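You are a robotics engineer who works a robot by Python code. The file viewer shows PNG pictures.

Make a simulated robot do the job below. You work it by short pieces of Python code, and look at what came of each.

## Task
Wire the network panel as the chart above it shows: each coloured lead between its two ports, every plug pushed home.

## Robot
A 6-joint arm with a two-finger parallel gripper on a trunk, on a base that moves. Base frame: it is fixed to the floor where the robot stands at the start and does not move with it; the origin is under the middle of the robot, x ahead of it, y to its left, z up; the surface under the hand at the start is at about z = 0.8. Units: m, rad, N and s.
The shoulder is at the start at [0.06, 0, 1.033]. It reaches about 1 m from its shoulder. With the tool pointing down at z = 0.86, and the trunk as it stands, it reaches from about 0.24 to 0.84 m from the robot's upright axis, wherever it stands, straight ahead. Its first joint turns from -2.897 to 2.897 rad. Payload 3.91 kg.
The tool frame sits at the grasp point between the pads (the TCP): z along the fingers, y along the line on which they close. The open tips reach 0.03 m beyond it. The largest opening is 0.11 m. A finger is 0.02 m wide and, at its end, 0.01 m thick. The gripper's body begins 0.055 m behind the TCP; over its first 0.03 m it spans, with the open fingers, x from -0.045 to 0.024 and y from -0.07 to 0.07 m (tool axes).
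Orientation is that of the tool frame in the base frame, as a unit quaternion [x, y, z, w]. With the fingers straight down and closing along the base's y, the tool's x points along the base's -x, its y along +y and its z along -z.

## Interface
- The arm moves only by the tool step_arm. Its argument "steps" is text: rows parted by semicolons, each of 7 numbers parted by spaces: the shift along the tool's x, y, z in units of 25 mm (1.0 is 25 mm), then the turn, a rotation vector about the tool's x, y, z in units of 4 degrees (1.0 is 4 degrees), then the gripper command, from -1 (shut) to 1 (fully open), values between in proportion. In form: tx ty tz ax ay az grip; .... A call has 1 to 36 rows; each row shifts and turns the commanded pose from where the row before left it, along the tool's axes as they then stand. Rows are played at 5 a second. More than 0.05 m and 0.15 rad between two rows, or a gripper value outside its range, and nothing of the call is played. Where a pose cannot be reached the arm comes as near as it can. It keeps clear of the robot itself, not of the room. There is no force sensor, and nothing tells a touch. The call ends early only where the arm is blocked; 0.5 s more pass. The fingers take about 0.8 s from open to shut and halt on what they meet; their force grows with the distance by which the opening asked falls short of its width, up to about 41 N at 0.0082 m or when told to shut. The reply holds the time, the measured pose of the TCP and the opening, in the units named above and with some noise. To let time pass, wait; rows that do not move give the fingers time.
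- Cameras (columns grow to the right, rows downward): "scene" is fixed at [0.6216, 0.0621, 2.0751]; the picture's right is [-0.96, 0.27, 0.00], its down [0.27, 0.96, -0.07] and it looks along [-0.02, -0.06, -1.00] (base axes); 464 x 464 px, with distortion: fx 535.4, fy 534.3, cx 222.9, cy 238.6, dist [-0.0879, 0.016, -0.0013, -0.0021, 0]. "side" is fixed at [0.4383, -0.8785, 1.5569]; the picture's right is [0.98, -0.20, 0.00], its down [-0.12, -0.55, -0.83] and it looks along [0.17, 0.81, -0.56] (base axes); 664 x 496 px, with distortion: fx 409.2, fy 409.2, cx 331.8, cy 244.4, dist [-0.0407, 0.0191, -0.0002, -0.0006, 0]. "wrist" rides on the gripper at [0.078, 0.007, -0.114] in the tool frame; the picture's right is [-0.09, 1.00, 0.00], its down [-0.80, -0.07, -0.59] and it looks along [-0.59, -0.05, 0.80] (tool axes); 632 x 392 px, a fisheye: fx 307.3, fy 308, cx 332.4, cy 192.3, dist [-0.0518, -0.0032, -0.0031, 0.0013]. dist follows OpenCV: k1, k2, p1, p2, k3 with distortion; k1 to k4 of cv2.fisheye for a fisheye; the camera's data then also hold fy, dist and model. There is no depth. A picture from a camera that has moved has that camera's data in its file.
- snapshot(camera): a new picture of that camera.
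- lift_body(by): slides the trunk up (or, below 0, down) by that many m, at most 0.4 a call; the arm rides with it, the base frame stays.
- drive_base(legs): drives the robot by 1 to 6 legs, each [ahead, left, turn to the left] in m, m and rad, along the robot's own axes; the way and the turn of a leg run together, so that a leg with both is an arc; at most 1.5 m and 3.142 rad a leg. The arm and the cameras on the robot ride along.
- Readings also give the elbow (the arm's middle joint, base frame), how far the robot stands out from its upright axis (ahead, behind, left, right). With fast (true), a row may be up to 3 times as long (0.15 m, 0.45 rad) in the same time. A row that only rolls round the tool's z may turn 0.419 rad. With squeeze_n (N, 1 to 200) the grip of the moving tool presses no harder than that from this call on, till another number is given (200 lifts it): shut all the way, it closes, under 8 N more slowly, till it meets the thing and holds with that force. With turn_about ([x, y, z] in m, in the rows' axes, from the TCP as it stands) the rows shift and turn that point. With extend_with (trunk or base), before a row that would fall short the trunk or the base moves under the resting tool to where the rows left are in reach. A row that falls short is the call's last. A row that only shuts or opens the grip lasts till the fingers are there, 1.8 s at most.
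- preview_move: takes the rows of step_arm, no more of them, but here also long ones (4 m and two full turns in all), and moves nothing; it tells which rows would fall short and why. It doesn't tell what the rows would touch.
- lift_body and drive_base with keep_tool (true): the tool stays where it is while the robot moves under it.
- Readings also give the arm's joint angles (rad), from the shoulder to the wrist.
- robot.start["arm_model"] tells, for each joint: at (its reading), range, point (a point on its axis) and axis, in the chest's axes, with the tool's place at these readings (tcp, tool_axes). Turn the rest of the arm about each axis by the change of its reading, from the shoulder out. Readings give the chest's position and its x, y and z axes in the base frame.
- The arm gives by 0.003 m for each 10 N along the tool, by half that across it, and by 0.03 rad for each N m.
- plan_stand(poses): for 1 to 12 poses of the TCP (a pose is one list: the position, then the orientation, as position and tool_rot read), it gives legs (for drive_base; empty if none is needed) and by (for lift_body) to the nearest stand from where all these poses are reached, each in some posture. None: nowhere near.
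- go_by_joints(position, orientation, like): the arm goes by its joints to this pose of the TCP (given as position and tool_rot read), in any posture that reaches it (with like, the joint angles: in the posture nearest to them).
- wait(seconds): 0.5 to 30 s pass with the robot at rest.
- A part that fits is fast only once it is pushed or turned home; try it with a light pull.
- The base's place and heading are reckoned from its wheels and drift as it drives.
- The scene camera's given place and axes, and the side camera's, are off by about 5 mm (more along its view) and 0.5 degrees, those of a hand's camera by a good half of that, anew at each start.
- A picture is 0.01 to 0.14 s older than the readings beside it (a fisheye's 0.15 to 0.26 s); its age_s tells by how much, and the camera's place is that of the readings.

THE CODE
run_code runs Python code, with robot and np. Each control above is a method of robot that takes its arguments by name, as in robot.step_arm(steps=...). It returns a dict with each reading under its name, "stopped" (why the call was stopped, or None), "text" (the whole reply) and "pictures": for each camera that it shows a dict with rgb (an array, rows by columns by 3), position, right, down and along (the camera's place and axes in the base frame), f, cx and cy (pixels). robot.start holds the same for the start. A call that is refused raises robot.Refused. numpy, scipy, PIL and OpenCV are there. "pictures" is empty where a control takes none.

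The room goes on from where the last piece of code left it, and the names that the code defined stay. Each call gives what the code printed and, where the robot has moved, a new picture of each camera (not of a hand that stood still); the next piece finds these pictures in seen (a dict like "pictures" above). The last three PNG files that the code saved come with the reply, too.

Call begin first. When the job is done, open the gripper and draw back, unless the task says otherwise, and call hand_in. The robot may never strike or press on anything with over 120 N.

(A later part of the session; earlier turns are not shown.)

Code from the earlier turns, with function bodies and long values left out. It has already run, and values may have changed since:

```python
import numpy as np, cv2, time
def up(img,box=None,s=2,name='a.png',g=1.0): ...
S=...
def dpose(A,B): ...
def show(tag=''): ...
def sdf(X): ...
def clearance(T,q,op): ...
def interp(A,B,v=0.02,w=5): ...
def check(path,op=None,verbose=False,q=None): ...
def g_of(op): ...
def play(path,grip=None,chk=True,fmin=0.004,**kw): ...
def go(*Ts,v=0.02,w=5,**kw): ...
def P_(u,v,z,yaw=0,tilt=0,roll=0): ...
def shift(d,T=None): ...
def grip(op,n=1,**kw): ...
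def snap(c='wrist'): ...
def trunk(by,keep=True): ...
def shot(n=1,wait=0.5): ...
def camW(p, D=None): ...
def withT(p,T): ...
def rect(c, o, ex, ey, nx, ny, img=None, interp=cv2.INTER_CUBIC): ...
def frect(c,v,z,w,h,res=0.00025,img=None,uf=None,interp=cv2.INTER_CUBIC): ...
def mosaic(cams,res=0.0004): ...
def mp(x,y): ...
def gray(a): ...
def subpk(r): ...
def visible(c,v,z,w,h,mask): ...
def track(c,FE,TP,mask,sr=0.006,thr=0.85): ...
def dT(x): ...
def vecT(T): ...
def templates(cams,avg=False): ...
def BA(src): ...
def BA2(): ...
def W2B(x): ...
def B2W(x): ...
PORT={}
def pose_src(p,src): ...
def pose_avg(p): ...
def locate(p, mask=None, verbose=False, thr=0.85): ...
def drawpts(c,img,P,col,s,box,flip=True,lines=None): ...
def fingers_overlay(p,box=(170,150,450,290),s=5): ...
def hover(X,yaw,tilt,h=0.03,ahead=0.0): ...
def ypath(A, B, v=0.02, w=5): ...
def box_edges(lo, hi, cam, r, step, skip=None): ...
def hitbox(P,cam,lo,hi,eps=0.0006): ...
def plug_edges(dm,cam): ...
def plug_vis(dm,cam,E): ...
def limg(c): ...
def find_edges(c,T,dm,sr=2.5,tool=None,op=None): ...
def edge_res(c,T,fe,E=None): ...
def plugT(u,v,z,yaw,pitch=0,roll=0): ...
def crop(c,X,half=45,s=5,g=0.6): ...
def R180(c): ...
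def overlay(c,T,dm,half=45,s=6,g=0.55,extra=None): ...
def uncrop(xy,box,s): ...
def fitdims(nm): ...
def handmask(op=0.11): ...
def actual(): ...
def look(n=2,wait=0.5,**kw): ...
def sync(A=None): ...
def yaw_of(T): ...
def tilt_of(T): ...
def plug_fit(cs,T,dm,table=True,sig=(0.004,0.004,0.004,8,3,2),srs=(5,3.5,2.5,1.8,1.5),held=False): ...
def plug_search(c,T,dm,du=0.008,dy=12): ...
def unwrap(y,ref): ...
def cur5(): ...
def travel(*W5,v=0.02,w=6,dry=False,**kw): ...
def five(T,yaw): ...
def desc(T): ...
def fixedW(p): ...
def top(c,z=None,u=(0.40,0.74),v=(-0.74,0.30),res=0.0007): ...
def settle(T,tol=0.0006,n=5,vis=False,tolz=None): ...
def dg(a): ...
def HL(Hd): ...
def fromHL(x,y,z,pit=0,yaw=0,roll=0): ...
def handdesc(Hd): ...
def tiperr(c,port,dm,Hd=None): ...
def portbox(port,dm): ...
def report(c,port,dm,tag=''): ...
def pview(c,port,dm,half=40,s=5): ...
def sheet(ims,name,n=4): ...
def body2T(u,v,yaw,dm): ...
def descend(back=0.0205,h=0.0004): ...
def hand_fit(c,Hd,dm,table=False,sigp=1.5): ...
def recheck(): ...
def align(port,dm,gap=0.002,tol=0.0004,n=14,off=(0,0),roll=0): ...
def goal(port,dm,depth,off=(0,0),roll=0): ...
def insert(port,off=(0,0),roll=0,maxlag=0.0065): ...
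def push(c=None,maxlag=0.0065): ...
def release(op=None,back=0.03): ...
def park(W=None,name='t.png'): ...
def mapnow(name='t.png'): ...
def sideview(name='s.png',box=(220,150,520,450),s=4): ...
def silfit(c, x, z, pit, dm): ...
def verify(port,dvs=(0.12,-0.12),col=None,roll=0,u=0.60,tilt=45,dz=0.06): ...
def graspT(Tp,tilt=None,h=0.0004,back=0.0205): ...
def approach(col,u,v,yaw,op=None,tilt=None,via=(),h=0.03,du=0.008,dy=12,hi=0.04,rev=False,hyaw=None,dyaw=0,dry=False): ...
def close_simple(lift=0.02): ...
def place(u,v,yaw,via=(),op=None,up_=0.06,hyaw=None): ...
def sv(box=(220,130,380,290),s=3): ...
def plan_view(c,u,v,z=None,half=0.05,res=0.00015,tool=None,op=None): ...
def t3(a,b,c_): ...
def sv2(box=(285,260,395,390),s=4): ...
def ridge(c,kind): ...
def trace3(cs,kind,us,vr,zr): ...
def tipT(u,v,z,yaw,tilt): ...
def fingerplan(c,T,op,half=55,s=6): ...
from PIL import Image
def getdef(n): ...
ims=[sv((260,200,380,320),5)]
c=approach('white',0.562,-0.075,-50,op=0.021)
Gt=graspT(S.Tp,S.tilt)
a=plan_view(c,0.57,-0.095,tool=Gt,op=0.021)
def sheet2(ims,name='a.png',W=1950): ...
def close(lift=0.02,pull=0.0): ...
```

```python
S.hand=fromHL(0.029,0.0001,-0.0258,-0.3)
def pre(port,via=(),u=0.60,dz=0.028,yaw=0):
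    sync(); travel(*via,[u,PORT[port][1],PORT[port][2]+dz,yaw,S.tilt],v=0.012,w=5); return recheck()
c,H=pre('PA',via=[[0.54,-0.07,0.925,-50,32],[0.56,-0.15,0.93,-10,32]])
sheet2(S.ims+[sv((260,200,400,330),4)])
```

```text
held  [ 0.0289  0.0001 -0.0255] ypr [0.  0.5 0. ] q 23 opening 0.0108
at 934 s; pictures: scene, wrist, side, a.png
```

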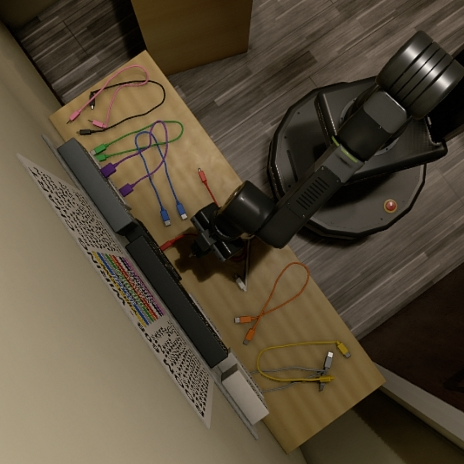

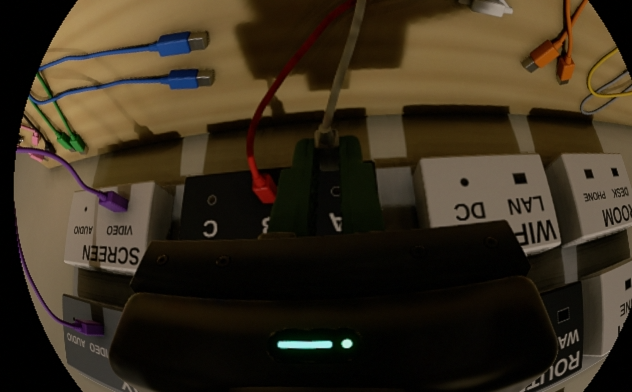

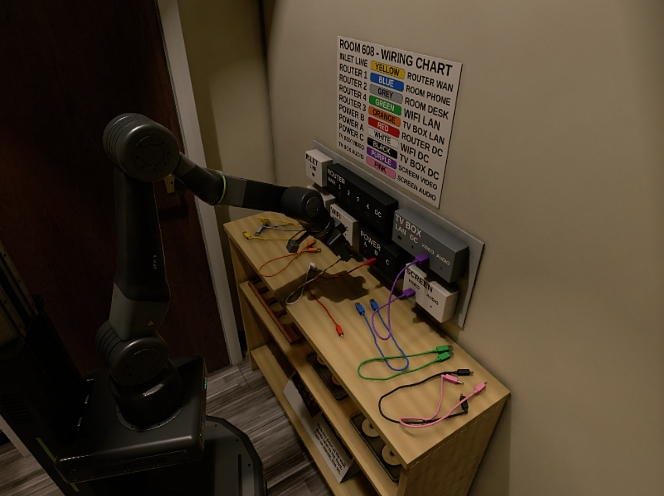

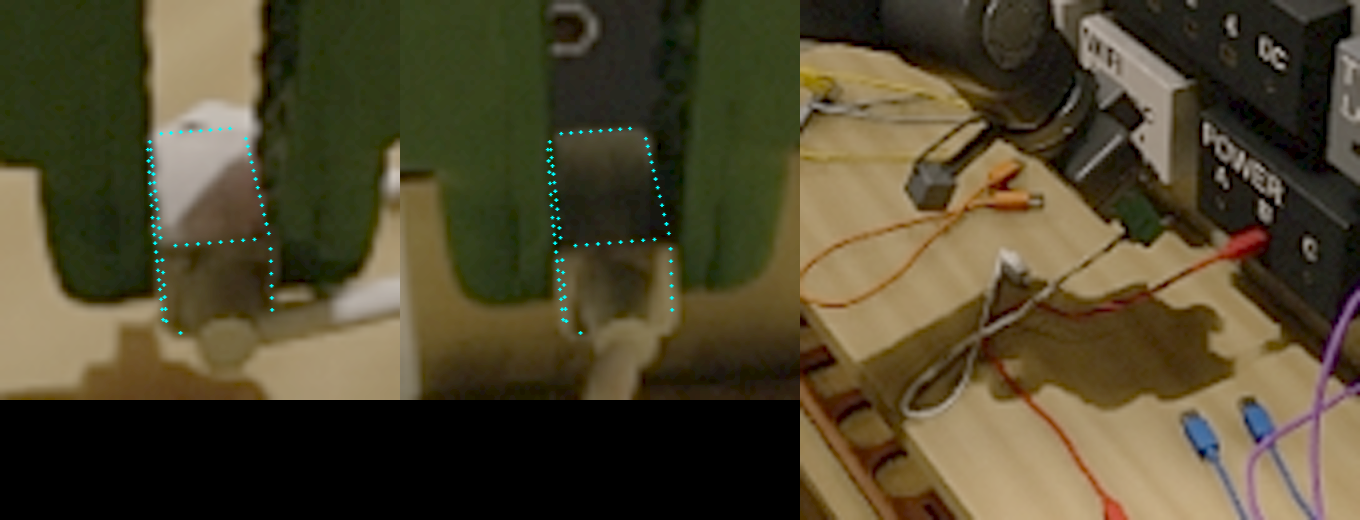

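```python
S.hand=fromHL(0.0293,0.0001,-0.0259,-0.2); S.ims=[]
ok=insert('PA'); sheet2(S.ims)
```

```text
aligned after 3 err mm [0.63 0.06 0.17] ypr [-0.16 -0.08 -0.05] n 11 rms 0.09
 tip depth,dv,dz mm [-1.37  0.06  0.17] ypr [-0.2 -0.1 -0. ] cmd-act [0. 0. 0.] open 0.0108 n 11
 tip depth,dv,dz mm [1.   0.1  0.07] ypr [-0.2  0.  -0.1] cmd-act [ 0.54 -0.06  0.16] open 0.0108 n 11
 tip depth,dv,dz mm [1.49 0.12 0.1 ] ypr [-0.2 -0.1 -0.1] cmd-act [ 1.99 -0.11  0.05] open 0.0108 n 11
 tip depth,dv,dz mm [2.7  0.11 0.12] ypr [-0.2 -0.3 -0. ] cmd-act [ 2.7  -0.03 -0.1 ] open 0.0108 n 10
 tip depth,dv,dz mm [3.78 0.05 0.1 ] ypr [-0.1 -0.3 -0. ] cmd-act [ 4.11  0.03 -0.09] open 0.0108 n 10
 tip depth,dv,dz mm [4.85 0.08 0.11] ypr [-0.1 -0.6 -0. ] cmd-act [ 5.42  0.05 -0.24] open 0.0108 n 10
 tip depth,dv,dz mm [5.51 0.09 0.09] ypr [-0.2 -0.9 -0.1] cmd-act [ 5.98 -0.1  -0.39] open 0.0108 n 11
NOT SEATED depth 5.51 of 9.5
at 946 s; pictures: scene, wrist, side, a.png
```

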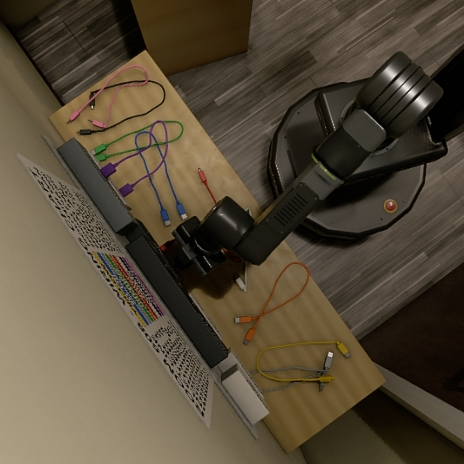

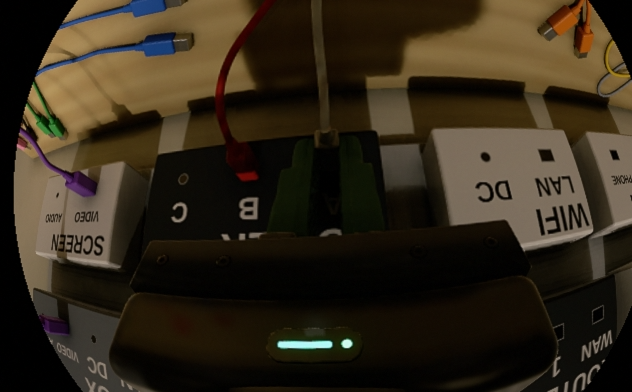

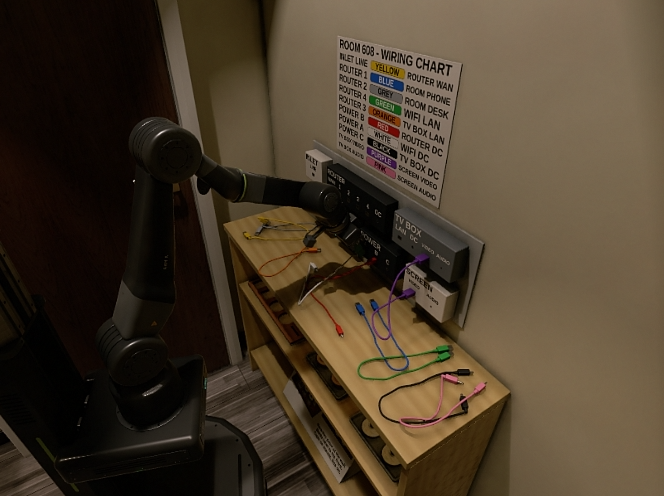

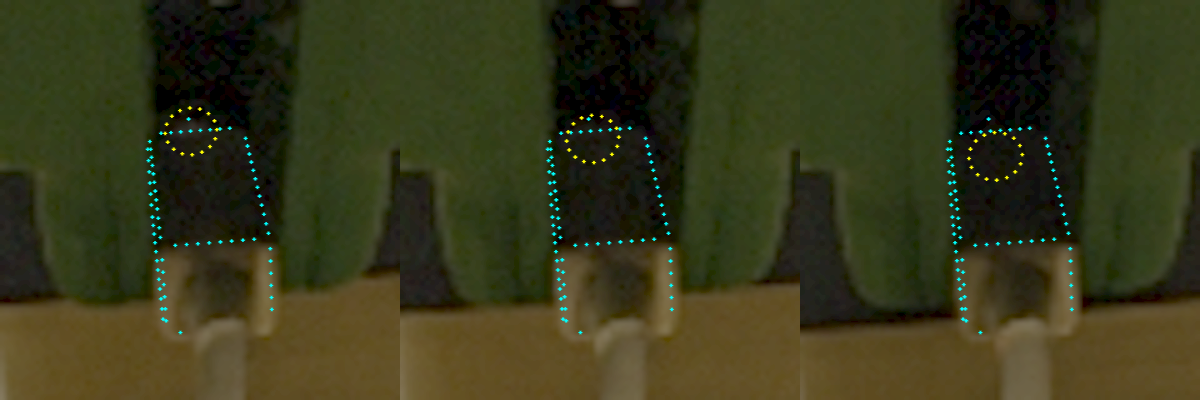

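```python
S.ims=[]; ok=push(maxlag=0.0085); sheet2(S.ims)
```

```text
tip depth,dv,dz mm [9.21 0.03 0.1 ] ypr [-0.3 -0.8 -0.1] cmd-act [ 4.85 -0.06 -0.17] open 0.0108 n 10
 tip depth,dv,dz mm [9.86 0.04 0.08] ypr [-0.1 -0.8 -0.1] cmd-act [ 6.69  0.02 -0.12] open 0.0108 n 10
 tip depth,dv,dz mm [9.87 0.02 0.05] ypr [-0.1 -1.  -0.2] cmd-act [ 8.7   0.03 -0.19] open 0.0108 n 10
SEATED depth 9.87 of 9.5
at 951 s; pictures: scene, wrist, side, a.png
```

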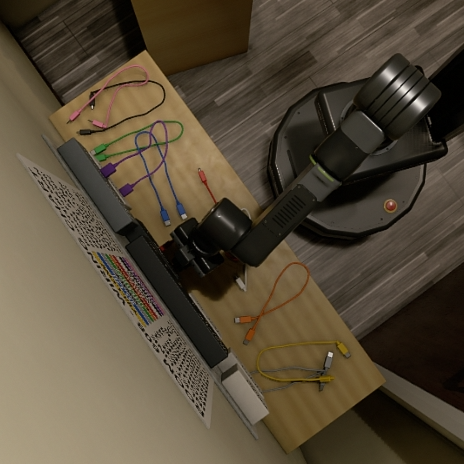

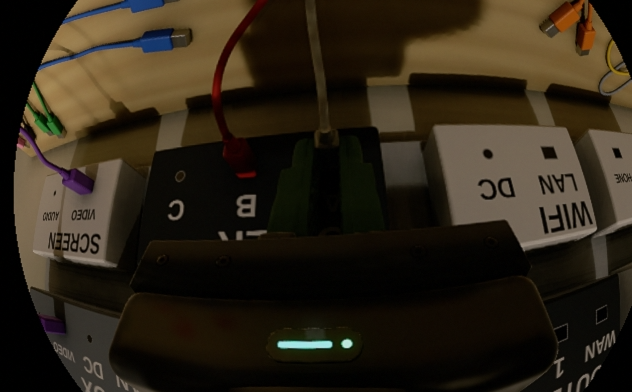

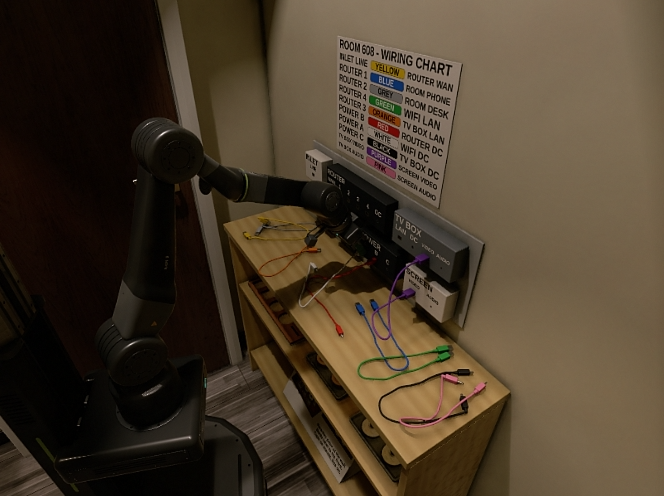

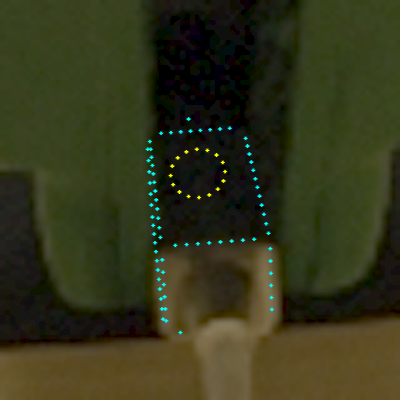

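```python
def push(c=None,maxlag=0.0085):
    dm=S.dm; port=S.port; c=look(1) if c is None else c; e,lag=tiperr(c,port,dm)[0],dpose(c['tool'],S.cmd)[0]; adv=1
    for k in range(16):
        if lag[0]>(0.0045 if e[0]<0.0018 else maxlag-0.001): break
        if e[0]>dm['l']-0.002 and adv<0.00025 and lag[0]>0.0045: break
        st=float(np.clip(maxlag-lag[0]+0.0003,0.0013,0.0025 if e[0]>0.002 else 0.002)); e0=e[0]
        go(shift([st,-0.4*lag[1]*(e[0]>0.003),-0.3*lag[2]*(e[0]>0.003)]),v=0.0013,chk=False); c=look(1); e,lag=report(c,port,dm); adv=e[0]-e0
    c=look(2); S.ims.append(pview(c,port,dm)); S.c=c
    ok=e[0]>dm['l']-0.0012; print('SEATED' if ok else 'NOT SEATED','depth %.2f of %.1f'%(e[0]*1e3,dm['l']*1e3)); return ok
insert.__defaults__=((0,0),0,0.0085)
S.ims=[]; print(release()); sheet2(S.ims)
sync(); go(shift([-0.03,0,0.05])); park()
```

```text
pull tip depth,dv,dz mm [9.83 0.06 0.16] ypr [-0.1 -0.  -0. ] cmd-act [-0.82  0.    0.53] open 0.0108 n 11
push tip depth,dv,dz mm [9.84 0.04 0.11] ypr [-0.1 -0.7 -0.1] cmd-act [ 4.21  0.06 -0.38] open 0.0108 n 10
True
at 962 s; pictures: scene, wrist, side, a.png, t.png
```

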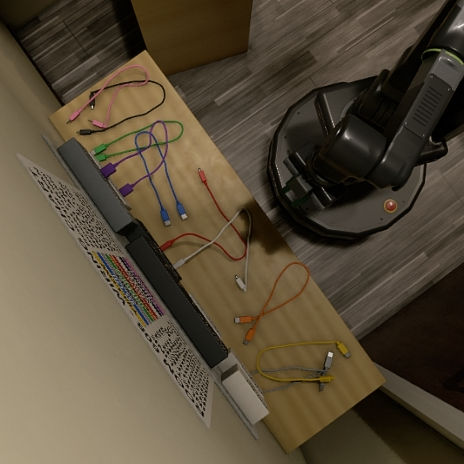

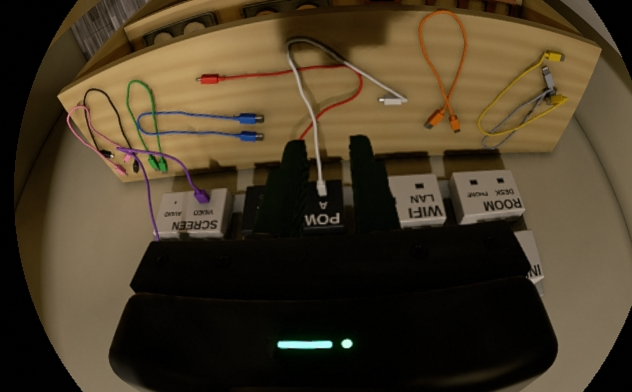

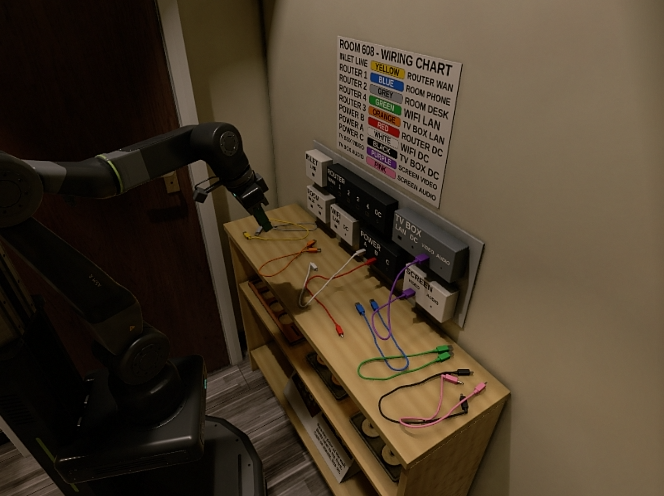

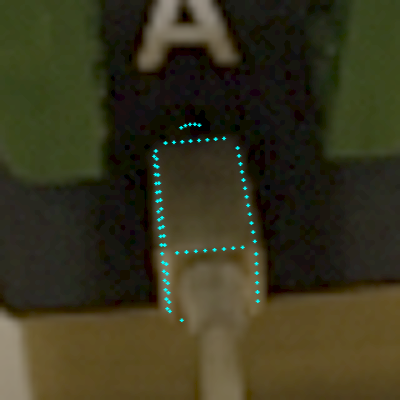

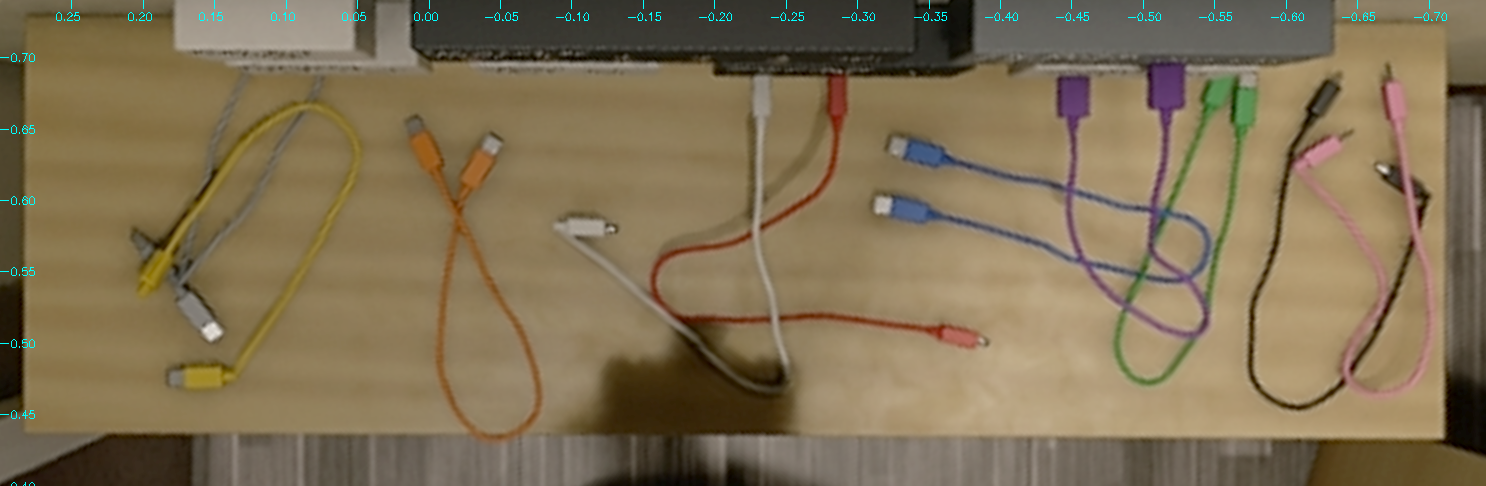

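```python
print(tipT(0.55,-0.13,0.81,50,15)[:3,3])
T=tipT(0.546,-0.127,S.zt+0.035,50,15)
sync(); travel(five(shift([0,0,0.06],T),50),five(T,50),grip=g_of(0.014)); settle(T,0.002,2)
c=look(2)
Tg=tipT(0.546,-0.127,S.zt+0.003,50,15)
sheet2([plan_view(c,0.555,-0.125,z=S.zt+0.003,tool=Tg,op=0.014),fingerplan(c,Tg,0.014)])
```

```text
[ 0.545  -0.1359  0.839 ]
at 968 s; pictures: scene, wrist, side, a.png
```

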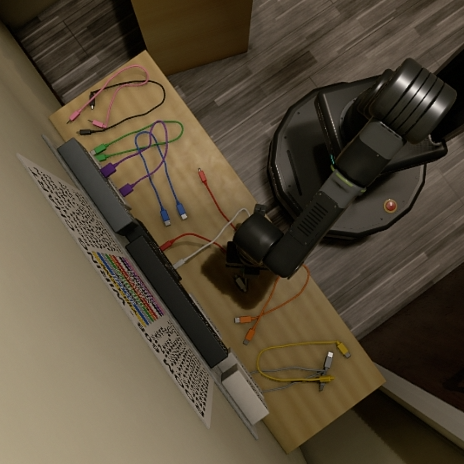

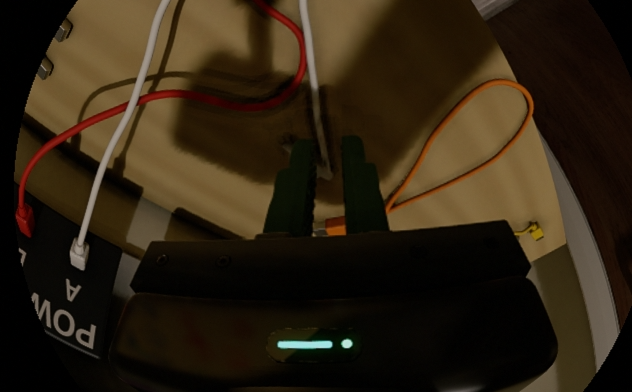

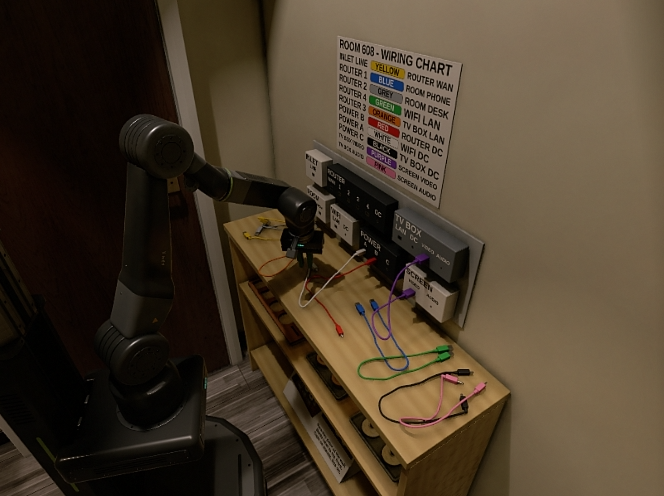

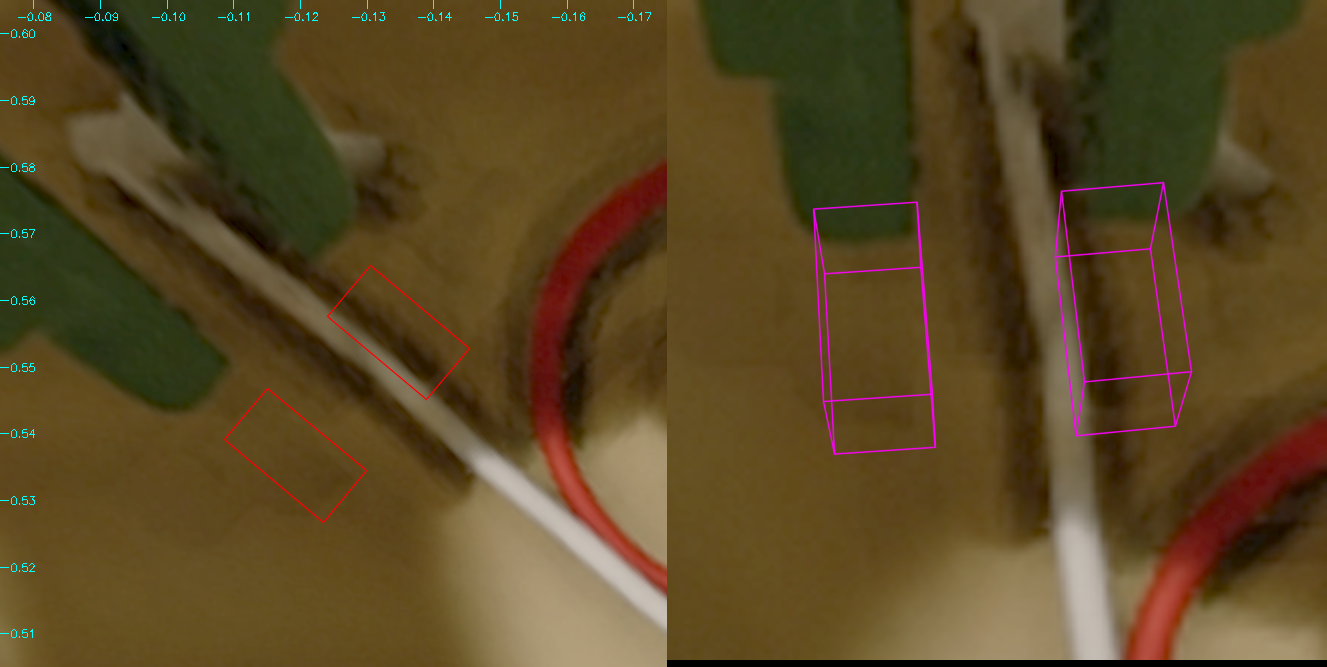

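```python
def pinch(u,v,yaw,tilt=15,op=0.012,h=0.0008,sq=15):
    z=S.zt+h+0.01*np.sin(np.radians(tilt)); Tg=tipT(u,v,z,yaw,tilt)
    sync(); go(shift([0,0,0.015],Tg),v=0.008,grip=g_of(op)); settle(shift([0,0,0.012],Tg),0.001,2); sync(); go(shift([0,0,0.002],Tg),v=0.005,fmin=-0.003)
    e=settle(Tg,0.001,2); grip(0.0,squeeze_n=sq); S.r=robot.wait(seconds=0.8); print('pinch err',dg(e),'opening',S.r['opening']); sync()
pinch(0.551,-0.1305,50)
ims=[sv((270,220,370,320),4)]
travel(five(tipT(0.56,-0.125,S.zt+0.05,45,15),45),five(tipT(0.575,-0.12,S.zt+0.10,25,15),25),five(tipT(0.595,-0.115,S.zt+0.10,0,15),0),v=0.007,w=4)
S.r=robot.wait(seconds=0.8); c=look(1); show()
ims+=[sv((270,220,370,320),4),up(R180(c),(216,180,416,391),3,None,0.6)]
sheet2(ims)
```

```text
pinch err [0.83 0.43 0.92] opening 0.0032
 t=979 p [ 0.587  -0.1135  0.9299] err mm [-0.2  1.5 -0.3] deg [-0.05  0.2   0.04] open 0.0032 q [-0.75  0.51  0.    1.4  -0.12  1.    0.45] chest z 0.8875
at 979 s; pictures: scene, wrist, side, a.png
```

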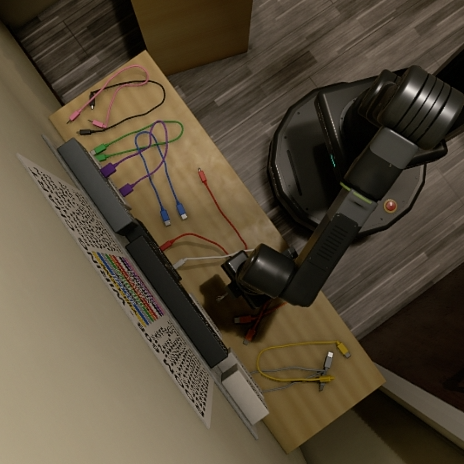

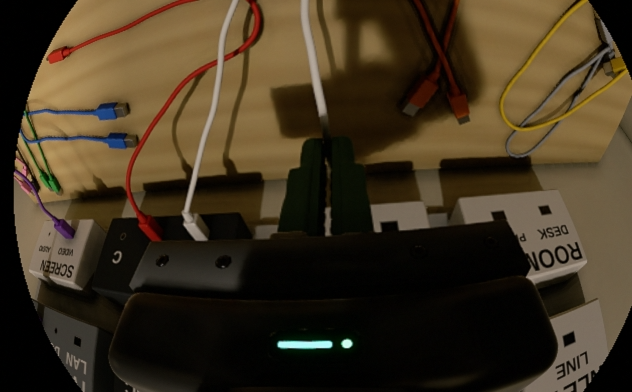

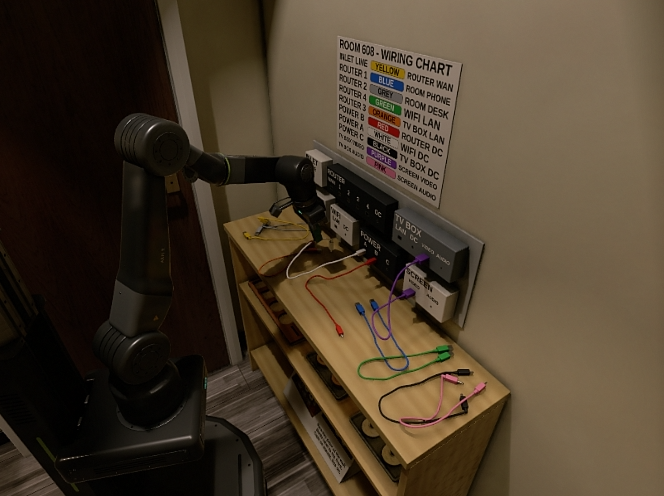

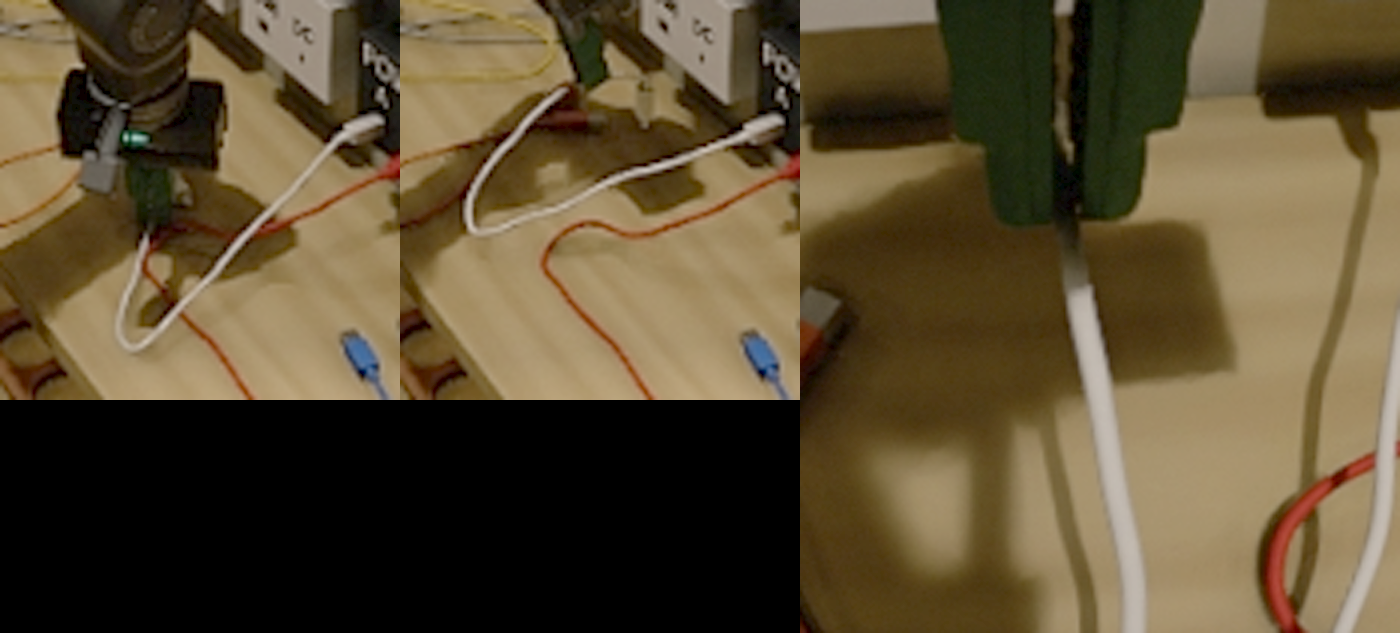

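```python
tp=lambda u,v,dz,y=0,t=15: five(tipT(u,v,S.zt+dz,y,t),y)
sync(); travel(tp(0.60,-0.115,0.066),v=0.008); ims=[sv((280,220,360,300),5)]
travel(tp(0.590,-0.115,0.052),tp(0.572,-0.115,0.038),v=0.004); ims.append(sv((280,220,360,300),5))
travel(tp(0.552,-0.115,0.02),tp(0.54,-0.115,0.006),v=0.004,fmin=-0.003); ims.append(sv((280,220,360,300),5))
grip(0.02,squeeze_n=200); sync(); go(shift([0,0,0.06]),v=0.01,fmin=-0.003); c=look(2)
ims.append(plan_view(c,0.60,-0.115,half=0.06,res=0.00025))
sheet2(ims)
```

```text
at 989 s; pictures: scene, wrist, side, a.png
```

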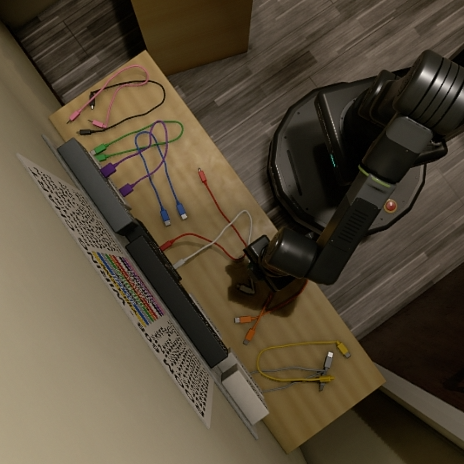

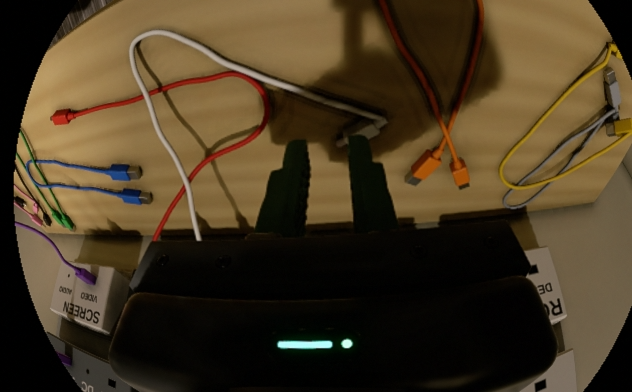

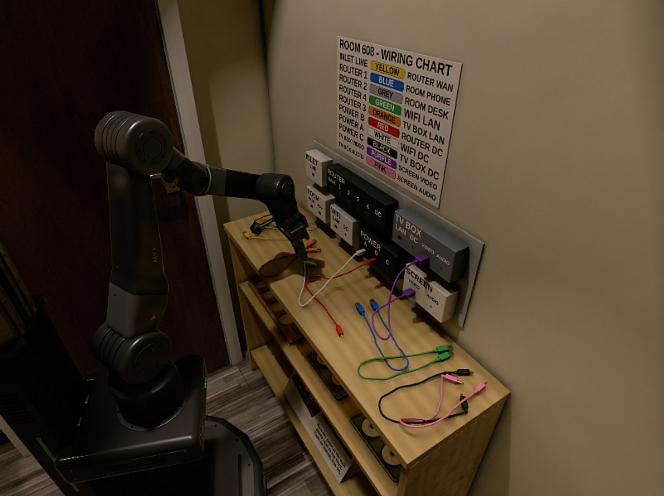

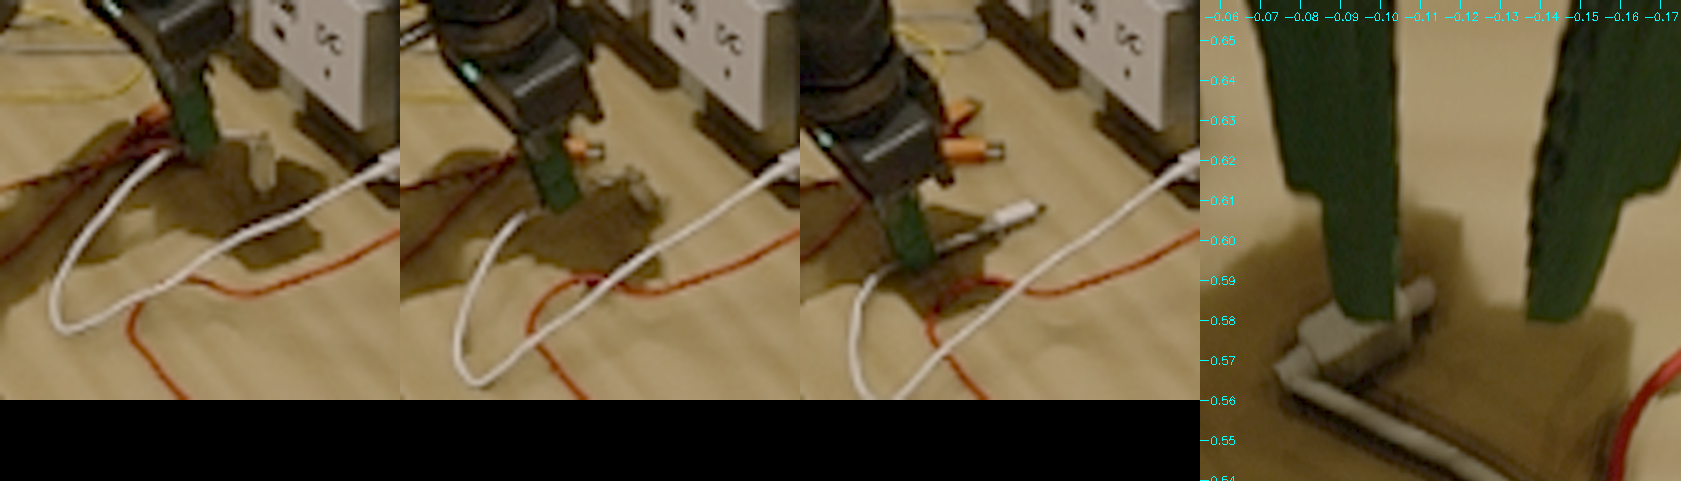

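```python
c=approach('white',0.576,-0.096,-62,op=0.017)
Gt=graspT(S.Tp,S.tilt,back=0.0195)
sheet2([plan_view(c,0.57,-0.095,z=S.zt+0.004,half=0.04,tool=Gt,op=0.017),fingerplan(c,Gt,0.017),S.ims[0]])
```

```text
found [ 0.5846 -0.1048  0.8067] ypr [-62.2  -0.5  -0.8] q 33
at 993 s; pictures: scene, wrist, side, a.png
```

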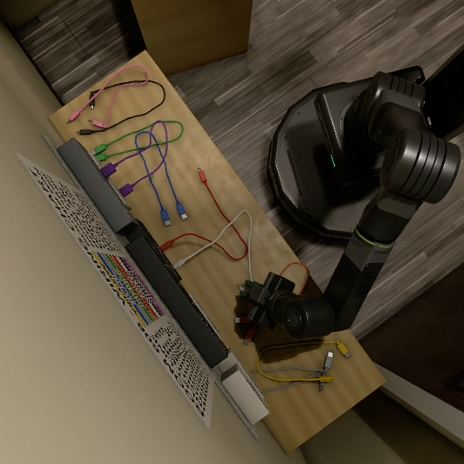

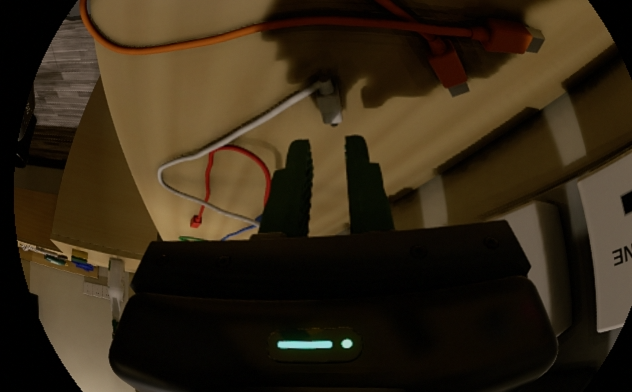

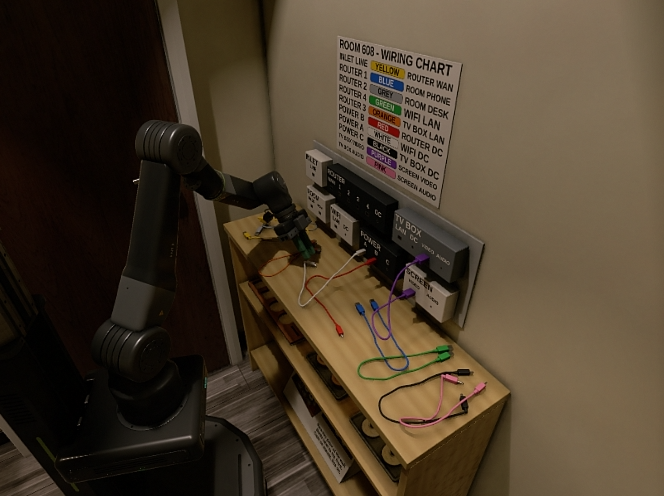

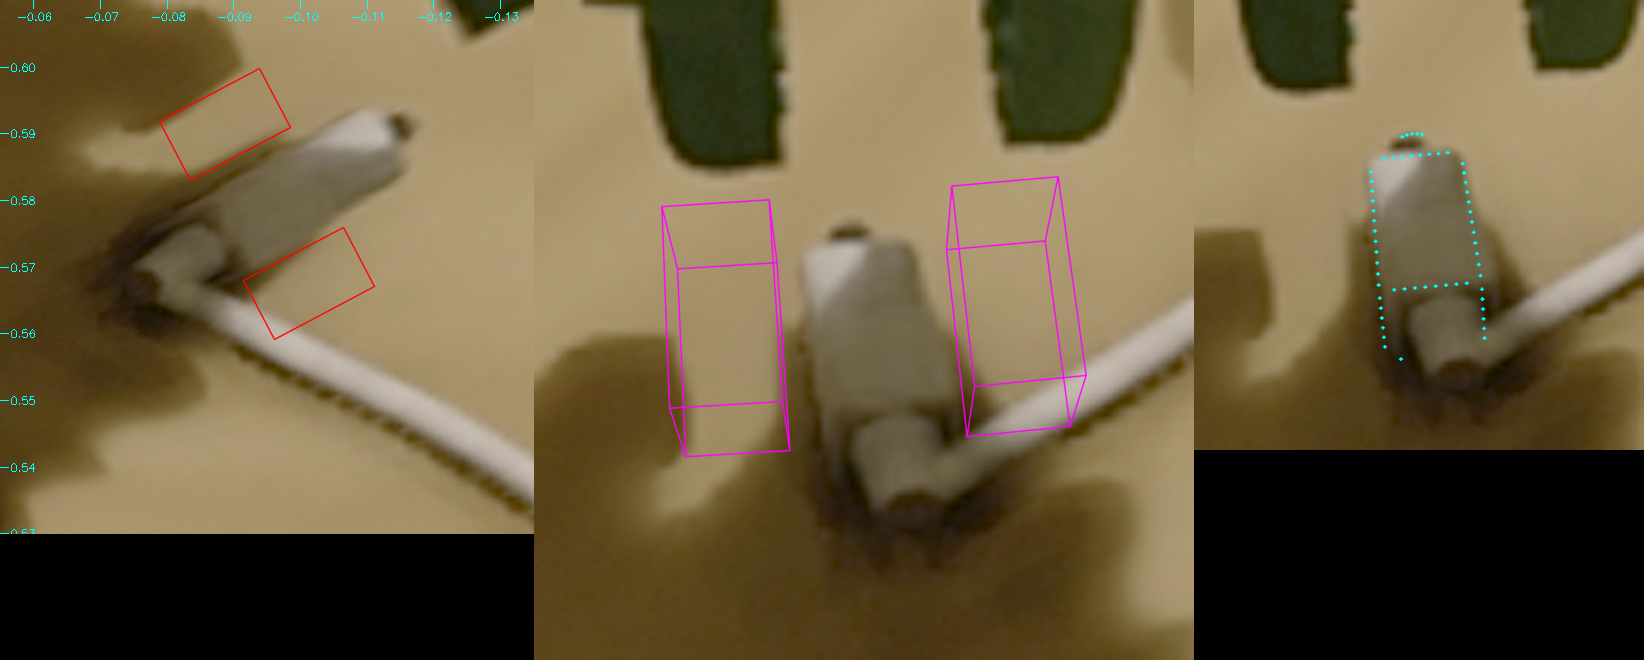

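```python
descend(back=0.012)
def slide(back=0.0205,h=0.0004):
    Gt=graspT(S.Tp,S.tilt,h,back); sync(); go(Gt,v=0.003,fmin=-0.003); e=settle(Gt,0.0006,3)
    c=look(3); T,q=plug_fit([c],S.Tp,S.dm,sig=(.004,.004,.0003,8,1,2),srs=(4,3,2,1.5)); print('slid',desc(T),'q %.0f'%q,handdesc(np.linalg.inv(c['tool'])@T)); S.ims.append(overlay(c,T,S.dm,45,5)); S.Tp=T; S.cpre=c
slide()
sheet2(S.ims)
```

```text
low [ 0.585  -0.1048  0.8067] ypr [-60.8  -0.4   0.8] q 52
at grasp, err mm [-0.46  0.65 -0.53]
pre [ 0.5844 -0.1057  0.8067] ypr [-63.2  -1.5  -0.6] q 23
slid [ 0.584  -0.1031  0.8069] ypr [-57.5   0.    2.6] q 38 [ 0.0254  0.0007 -0.0253] ypr [ 5.8 -0.1  2.9]
at 1002 s; pictures: scene, wrist, side, a.png
```

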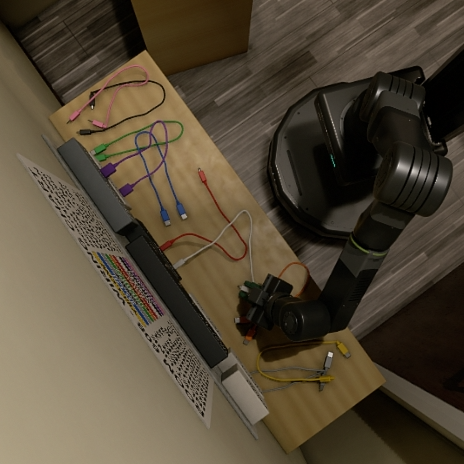

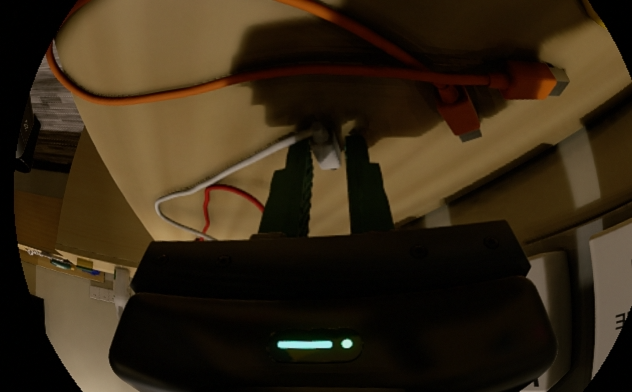

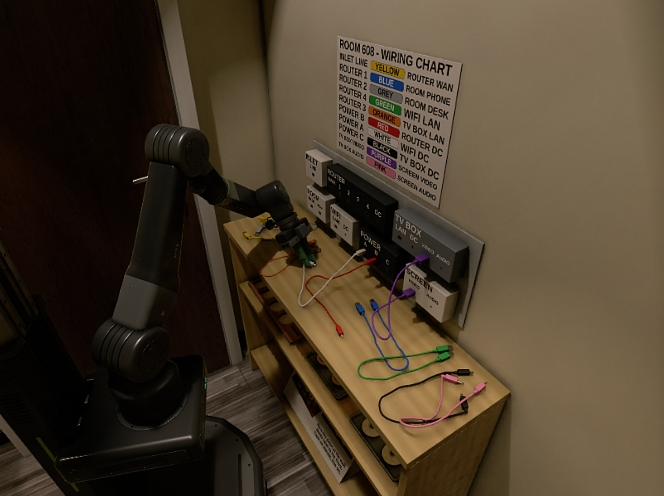

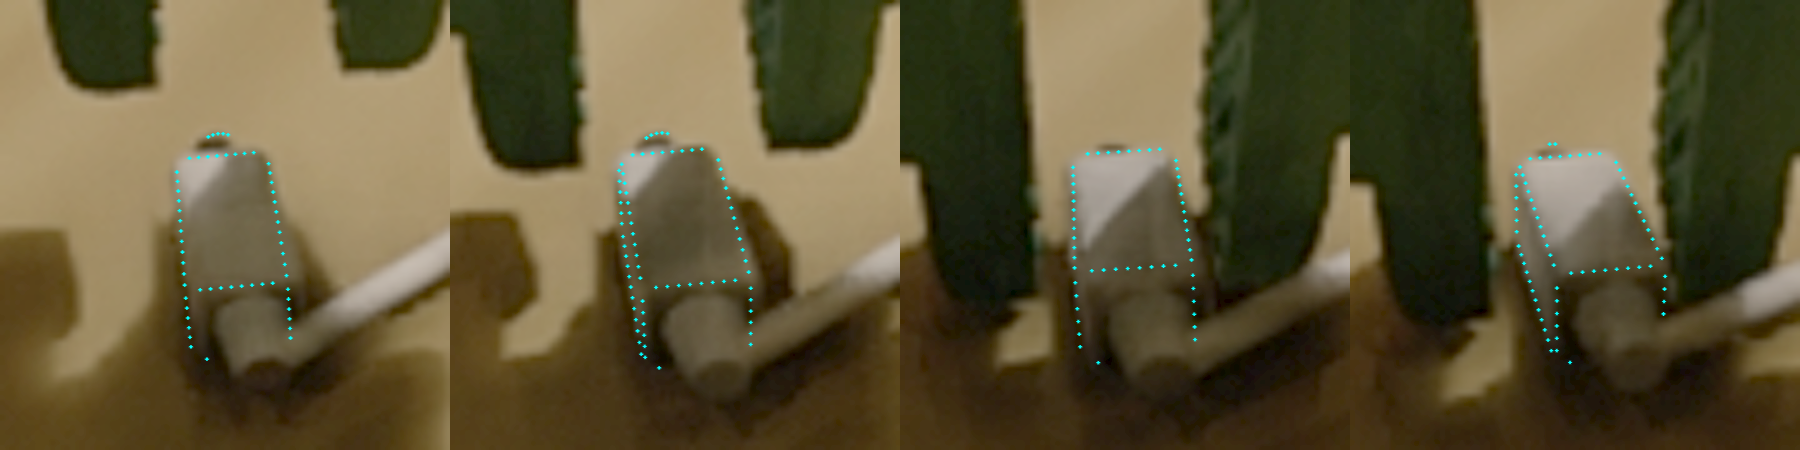

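```python
S.ims=[]; slide(0.021)
Hl=HL(np.linalg.inv(S.cpre['tool'])@S.Tp)
if Hl[0,3]<0.0268: slide(0.021)
close(); sheet2(S.ims)
```

```text
slid [ 0.5833 -0.1022  0.8069] ypr [-55.4   0.    3.3] q 36 [ 0.0271 -0.0006 -0.0256] ypr [1.9 0.2 3.2]
open  [ 0.0271 -0.0006 -0.0256] ypr [1.9 0.2 3.2]
shut  [ 0.0286 -0.0001 -0.0261] ypr [-0.  -0.2  0. ] q 28 opening 0.0107
lift  [ 0.0285  0.     -0.0259] ypr [-0.  -1.1  0. ] q 30 opening 0.0107
at 1007 s; pictures: scene, wrist, side, a.png
```

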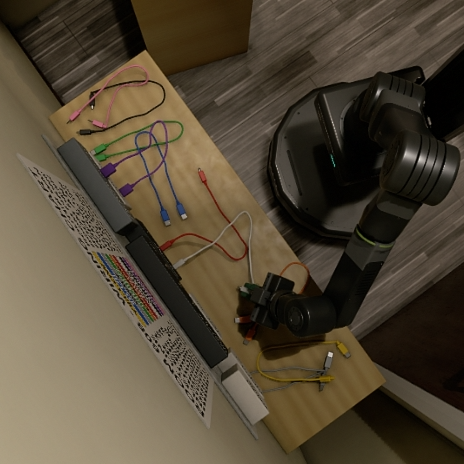

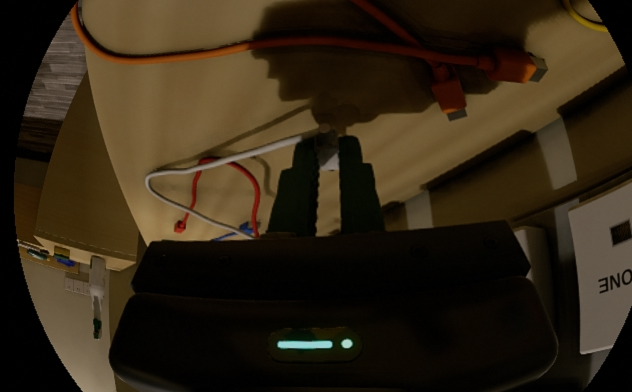

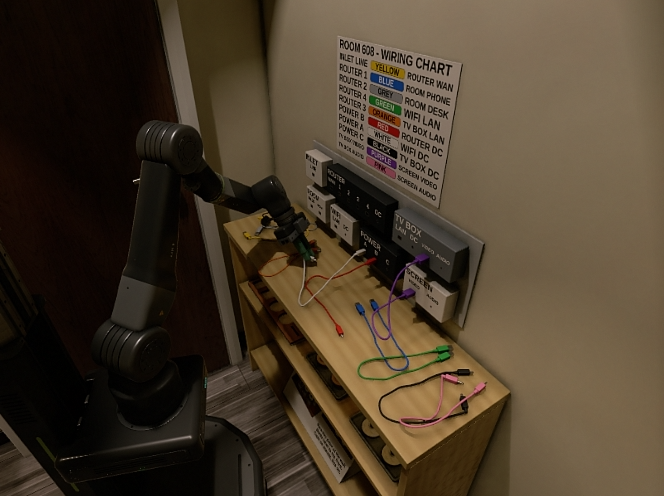

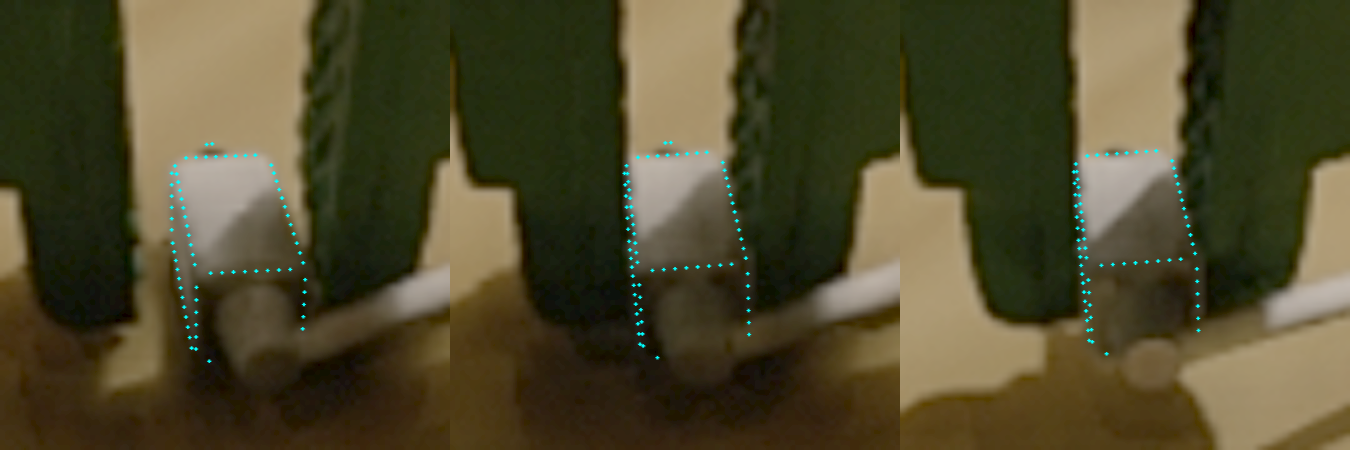

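```python
S.hand=fromHL(0.0287,0.0001,-0.0261,-0.6)
c,H=pre('WDC',via=[[0.57,-0.095,0.91,-40,32]])
def plugin(port,H=None,**kw):
    if H is not None:
        d=np.linalg.norm(HL(H)[:3,3]-HL(S.hand)[:3,3])
        if d>0.0016: print('in-hand differs by %.1f mm; stop'%(d*1e3)); return False
    ok=insert(port,**kw)
    if ok: ok=release(); print('released',ok)
    return ok
ok=plugin('WDC',H); sheet2(S.ims)
```

```text
held  [ 0.0287  0.0002 -0.0265] ypr [-0.  -1.4  0. ] q 21 opening 0.0106
aligned after 2 err mm [-0.76  0.41  0.1 ] ypr [-0.2  -0.01  0.2 ] n 13 rms 0.09
 tip depth,dv,dz mm [-2.76  0.41  0.1 ] ypr [-0.2 -0.   0.2] cmd-act [0. 0. 0.] open 0.0107 n 13
 tip depth,dv,dz mm [1.  0.2 0.1] ypr [-0.2 -0.   0.2] cmd-act [ 0.5   0.23 -0.  ] open 0.0106 n 13
 tip depth,dv,dz mm [2.42 0.19 0.09] ypr [-0.2 -0.1  0.2] cmd-act [ 1.03  0.2  -0.07] open 0.0106 n 12
 tip depth,dv,dz mm [4.18 0.19 0.08] ypr [-0.3 -0.3  0.2] cmd-act [ 1.68  0.16 -0.2 ] open 0.0106 n 12
 tip depth,dv,dz mm [5.64 0.18 0.11] ypr [-0.3 -0.6  0.1] cmd-act [ 2.6   0.07 -0.33] open 0.0106 n 10
 tip depth,dv,dz mm [8.36 0.15 0.09] ypr [-0.3 -0.6  0.1] cmd-act [ 2.36  0.05 -0.25] open 0.0106 n 9
 tip depth,dv,dz mm [10.31  0.14  0.05] ypr [-0.3 -0.8  0.1] cmd-act [ 2.84  0.08 -0.24] open 0.0106 n 9
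 tip depth,dv,dz mm [10.35  0.14  0.03] ypr [-0.2 -1.   0.1] cmd-act [ 5.2   0.07 -0.29] open 0.0106 n 8
SEATED depth 10.35 of 9.5
pull tip depth,dv,dz mm [10.37  0.12  0.13] ypr [-0.2 -0.1  0.2] cmd-act [-0.91  0.03  0.5 ] open 0.0106 n 9
push tip depth,dv,dz mm [10.36  0.12  0.07] ypr [-0.2 -0.6  0.1] cmd-act [ 4.28 -0.01 -0.27] open 0.0106 n 9
released True
at 1030 s; pictures: scene, wrist, side, a.png
```

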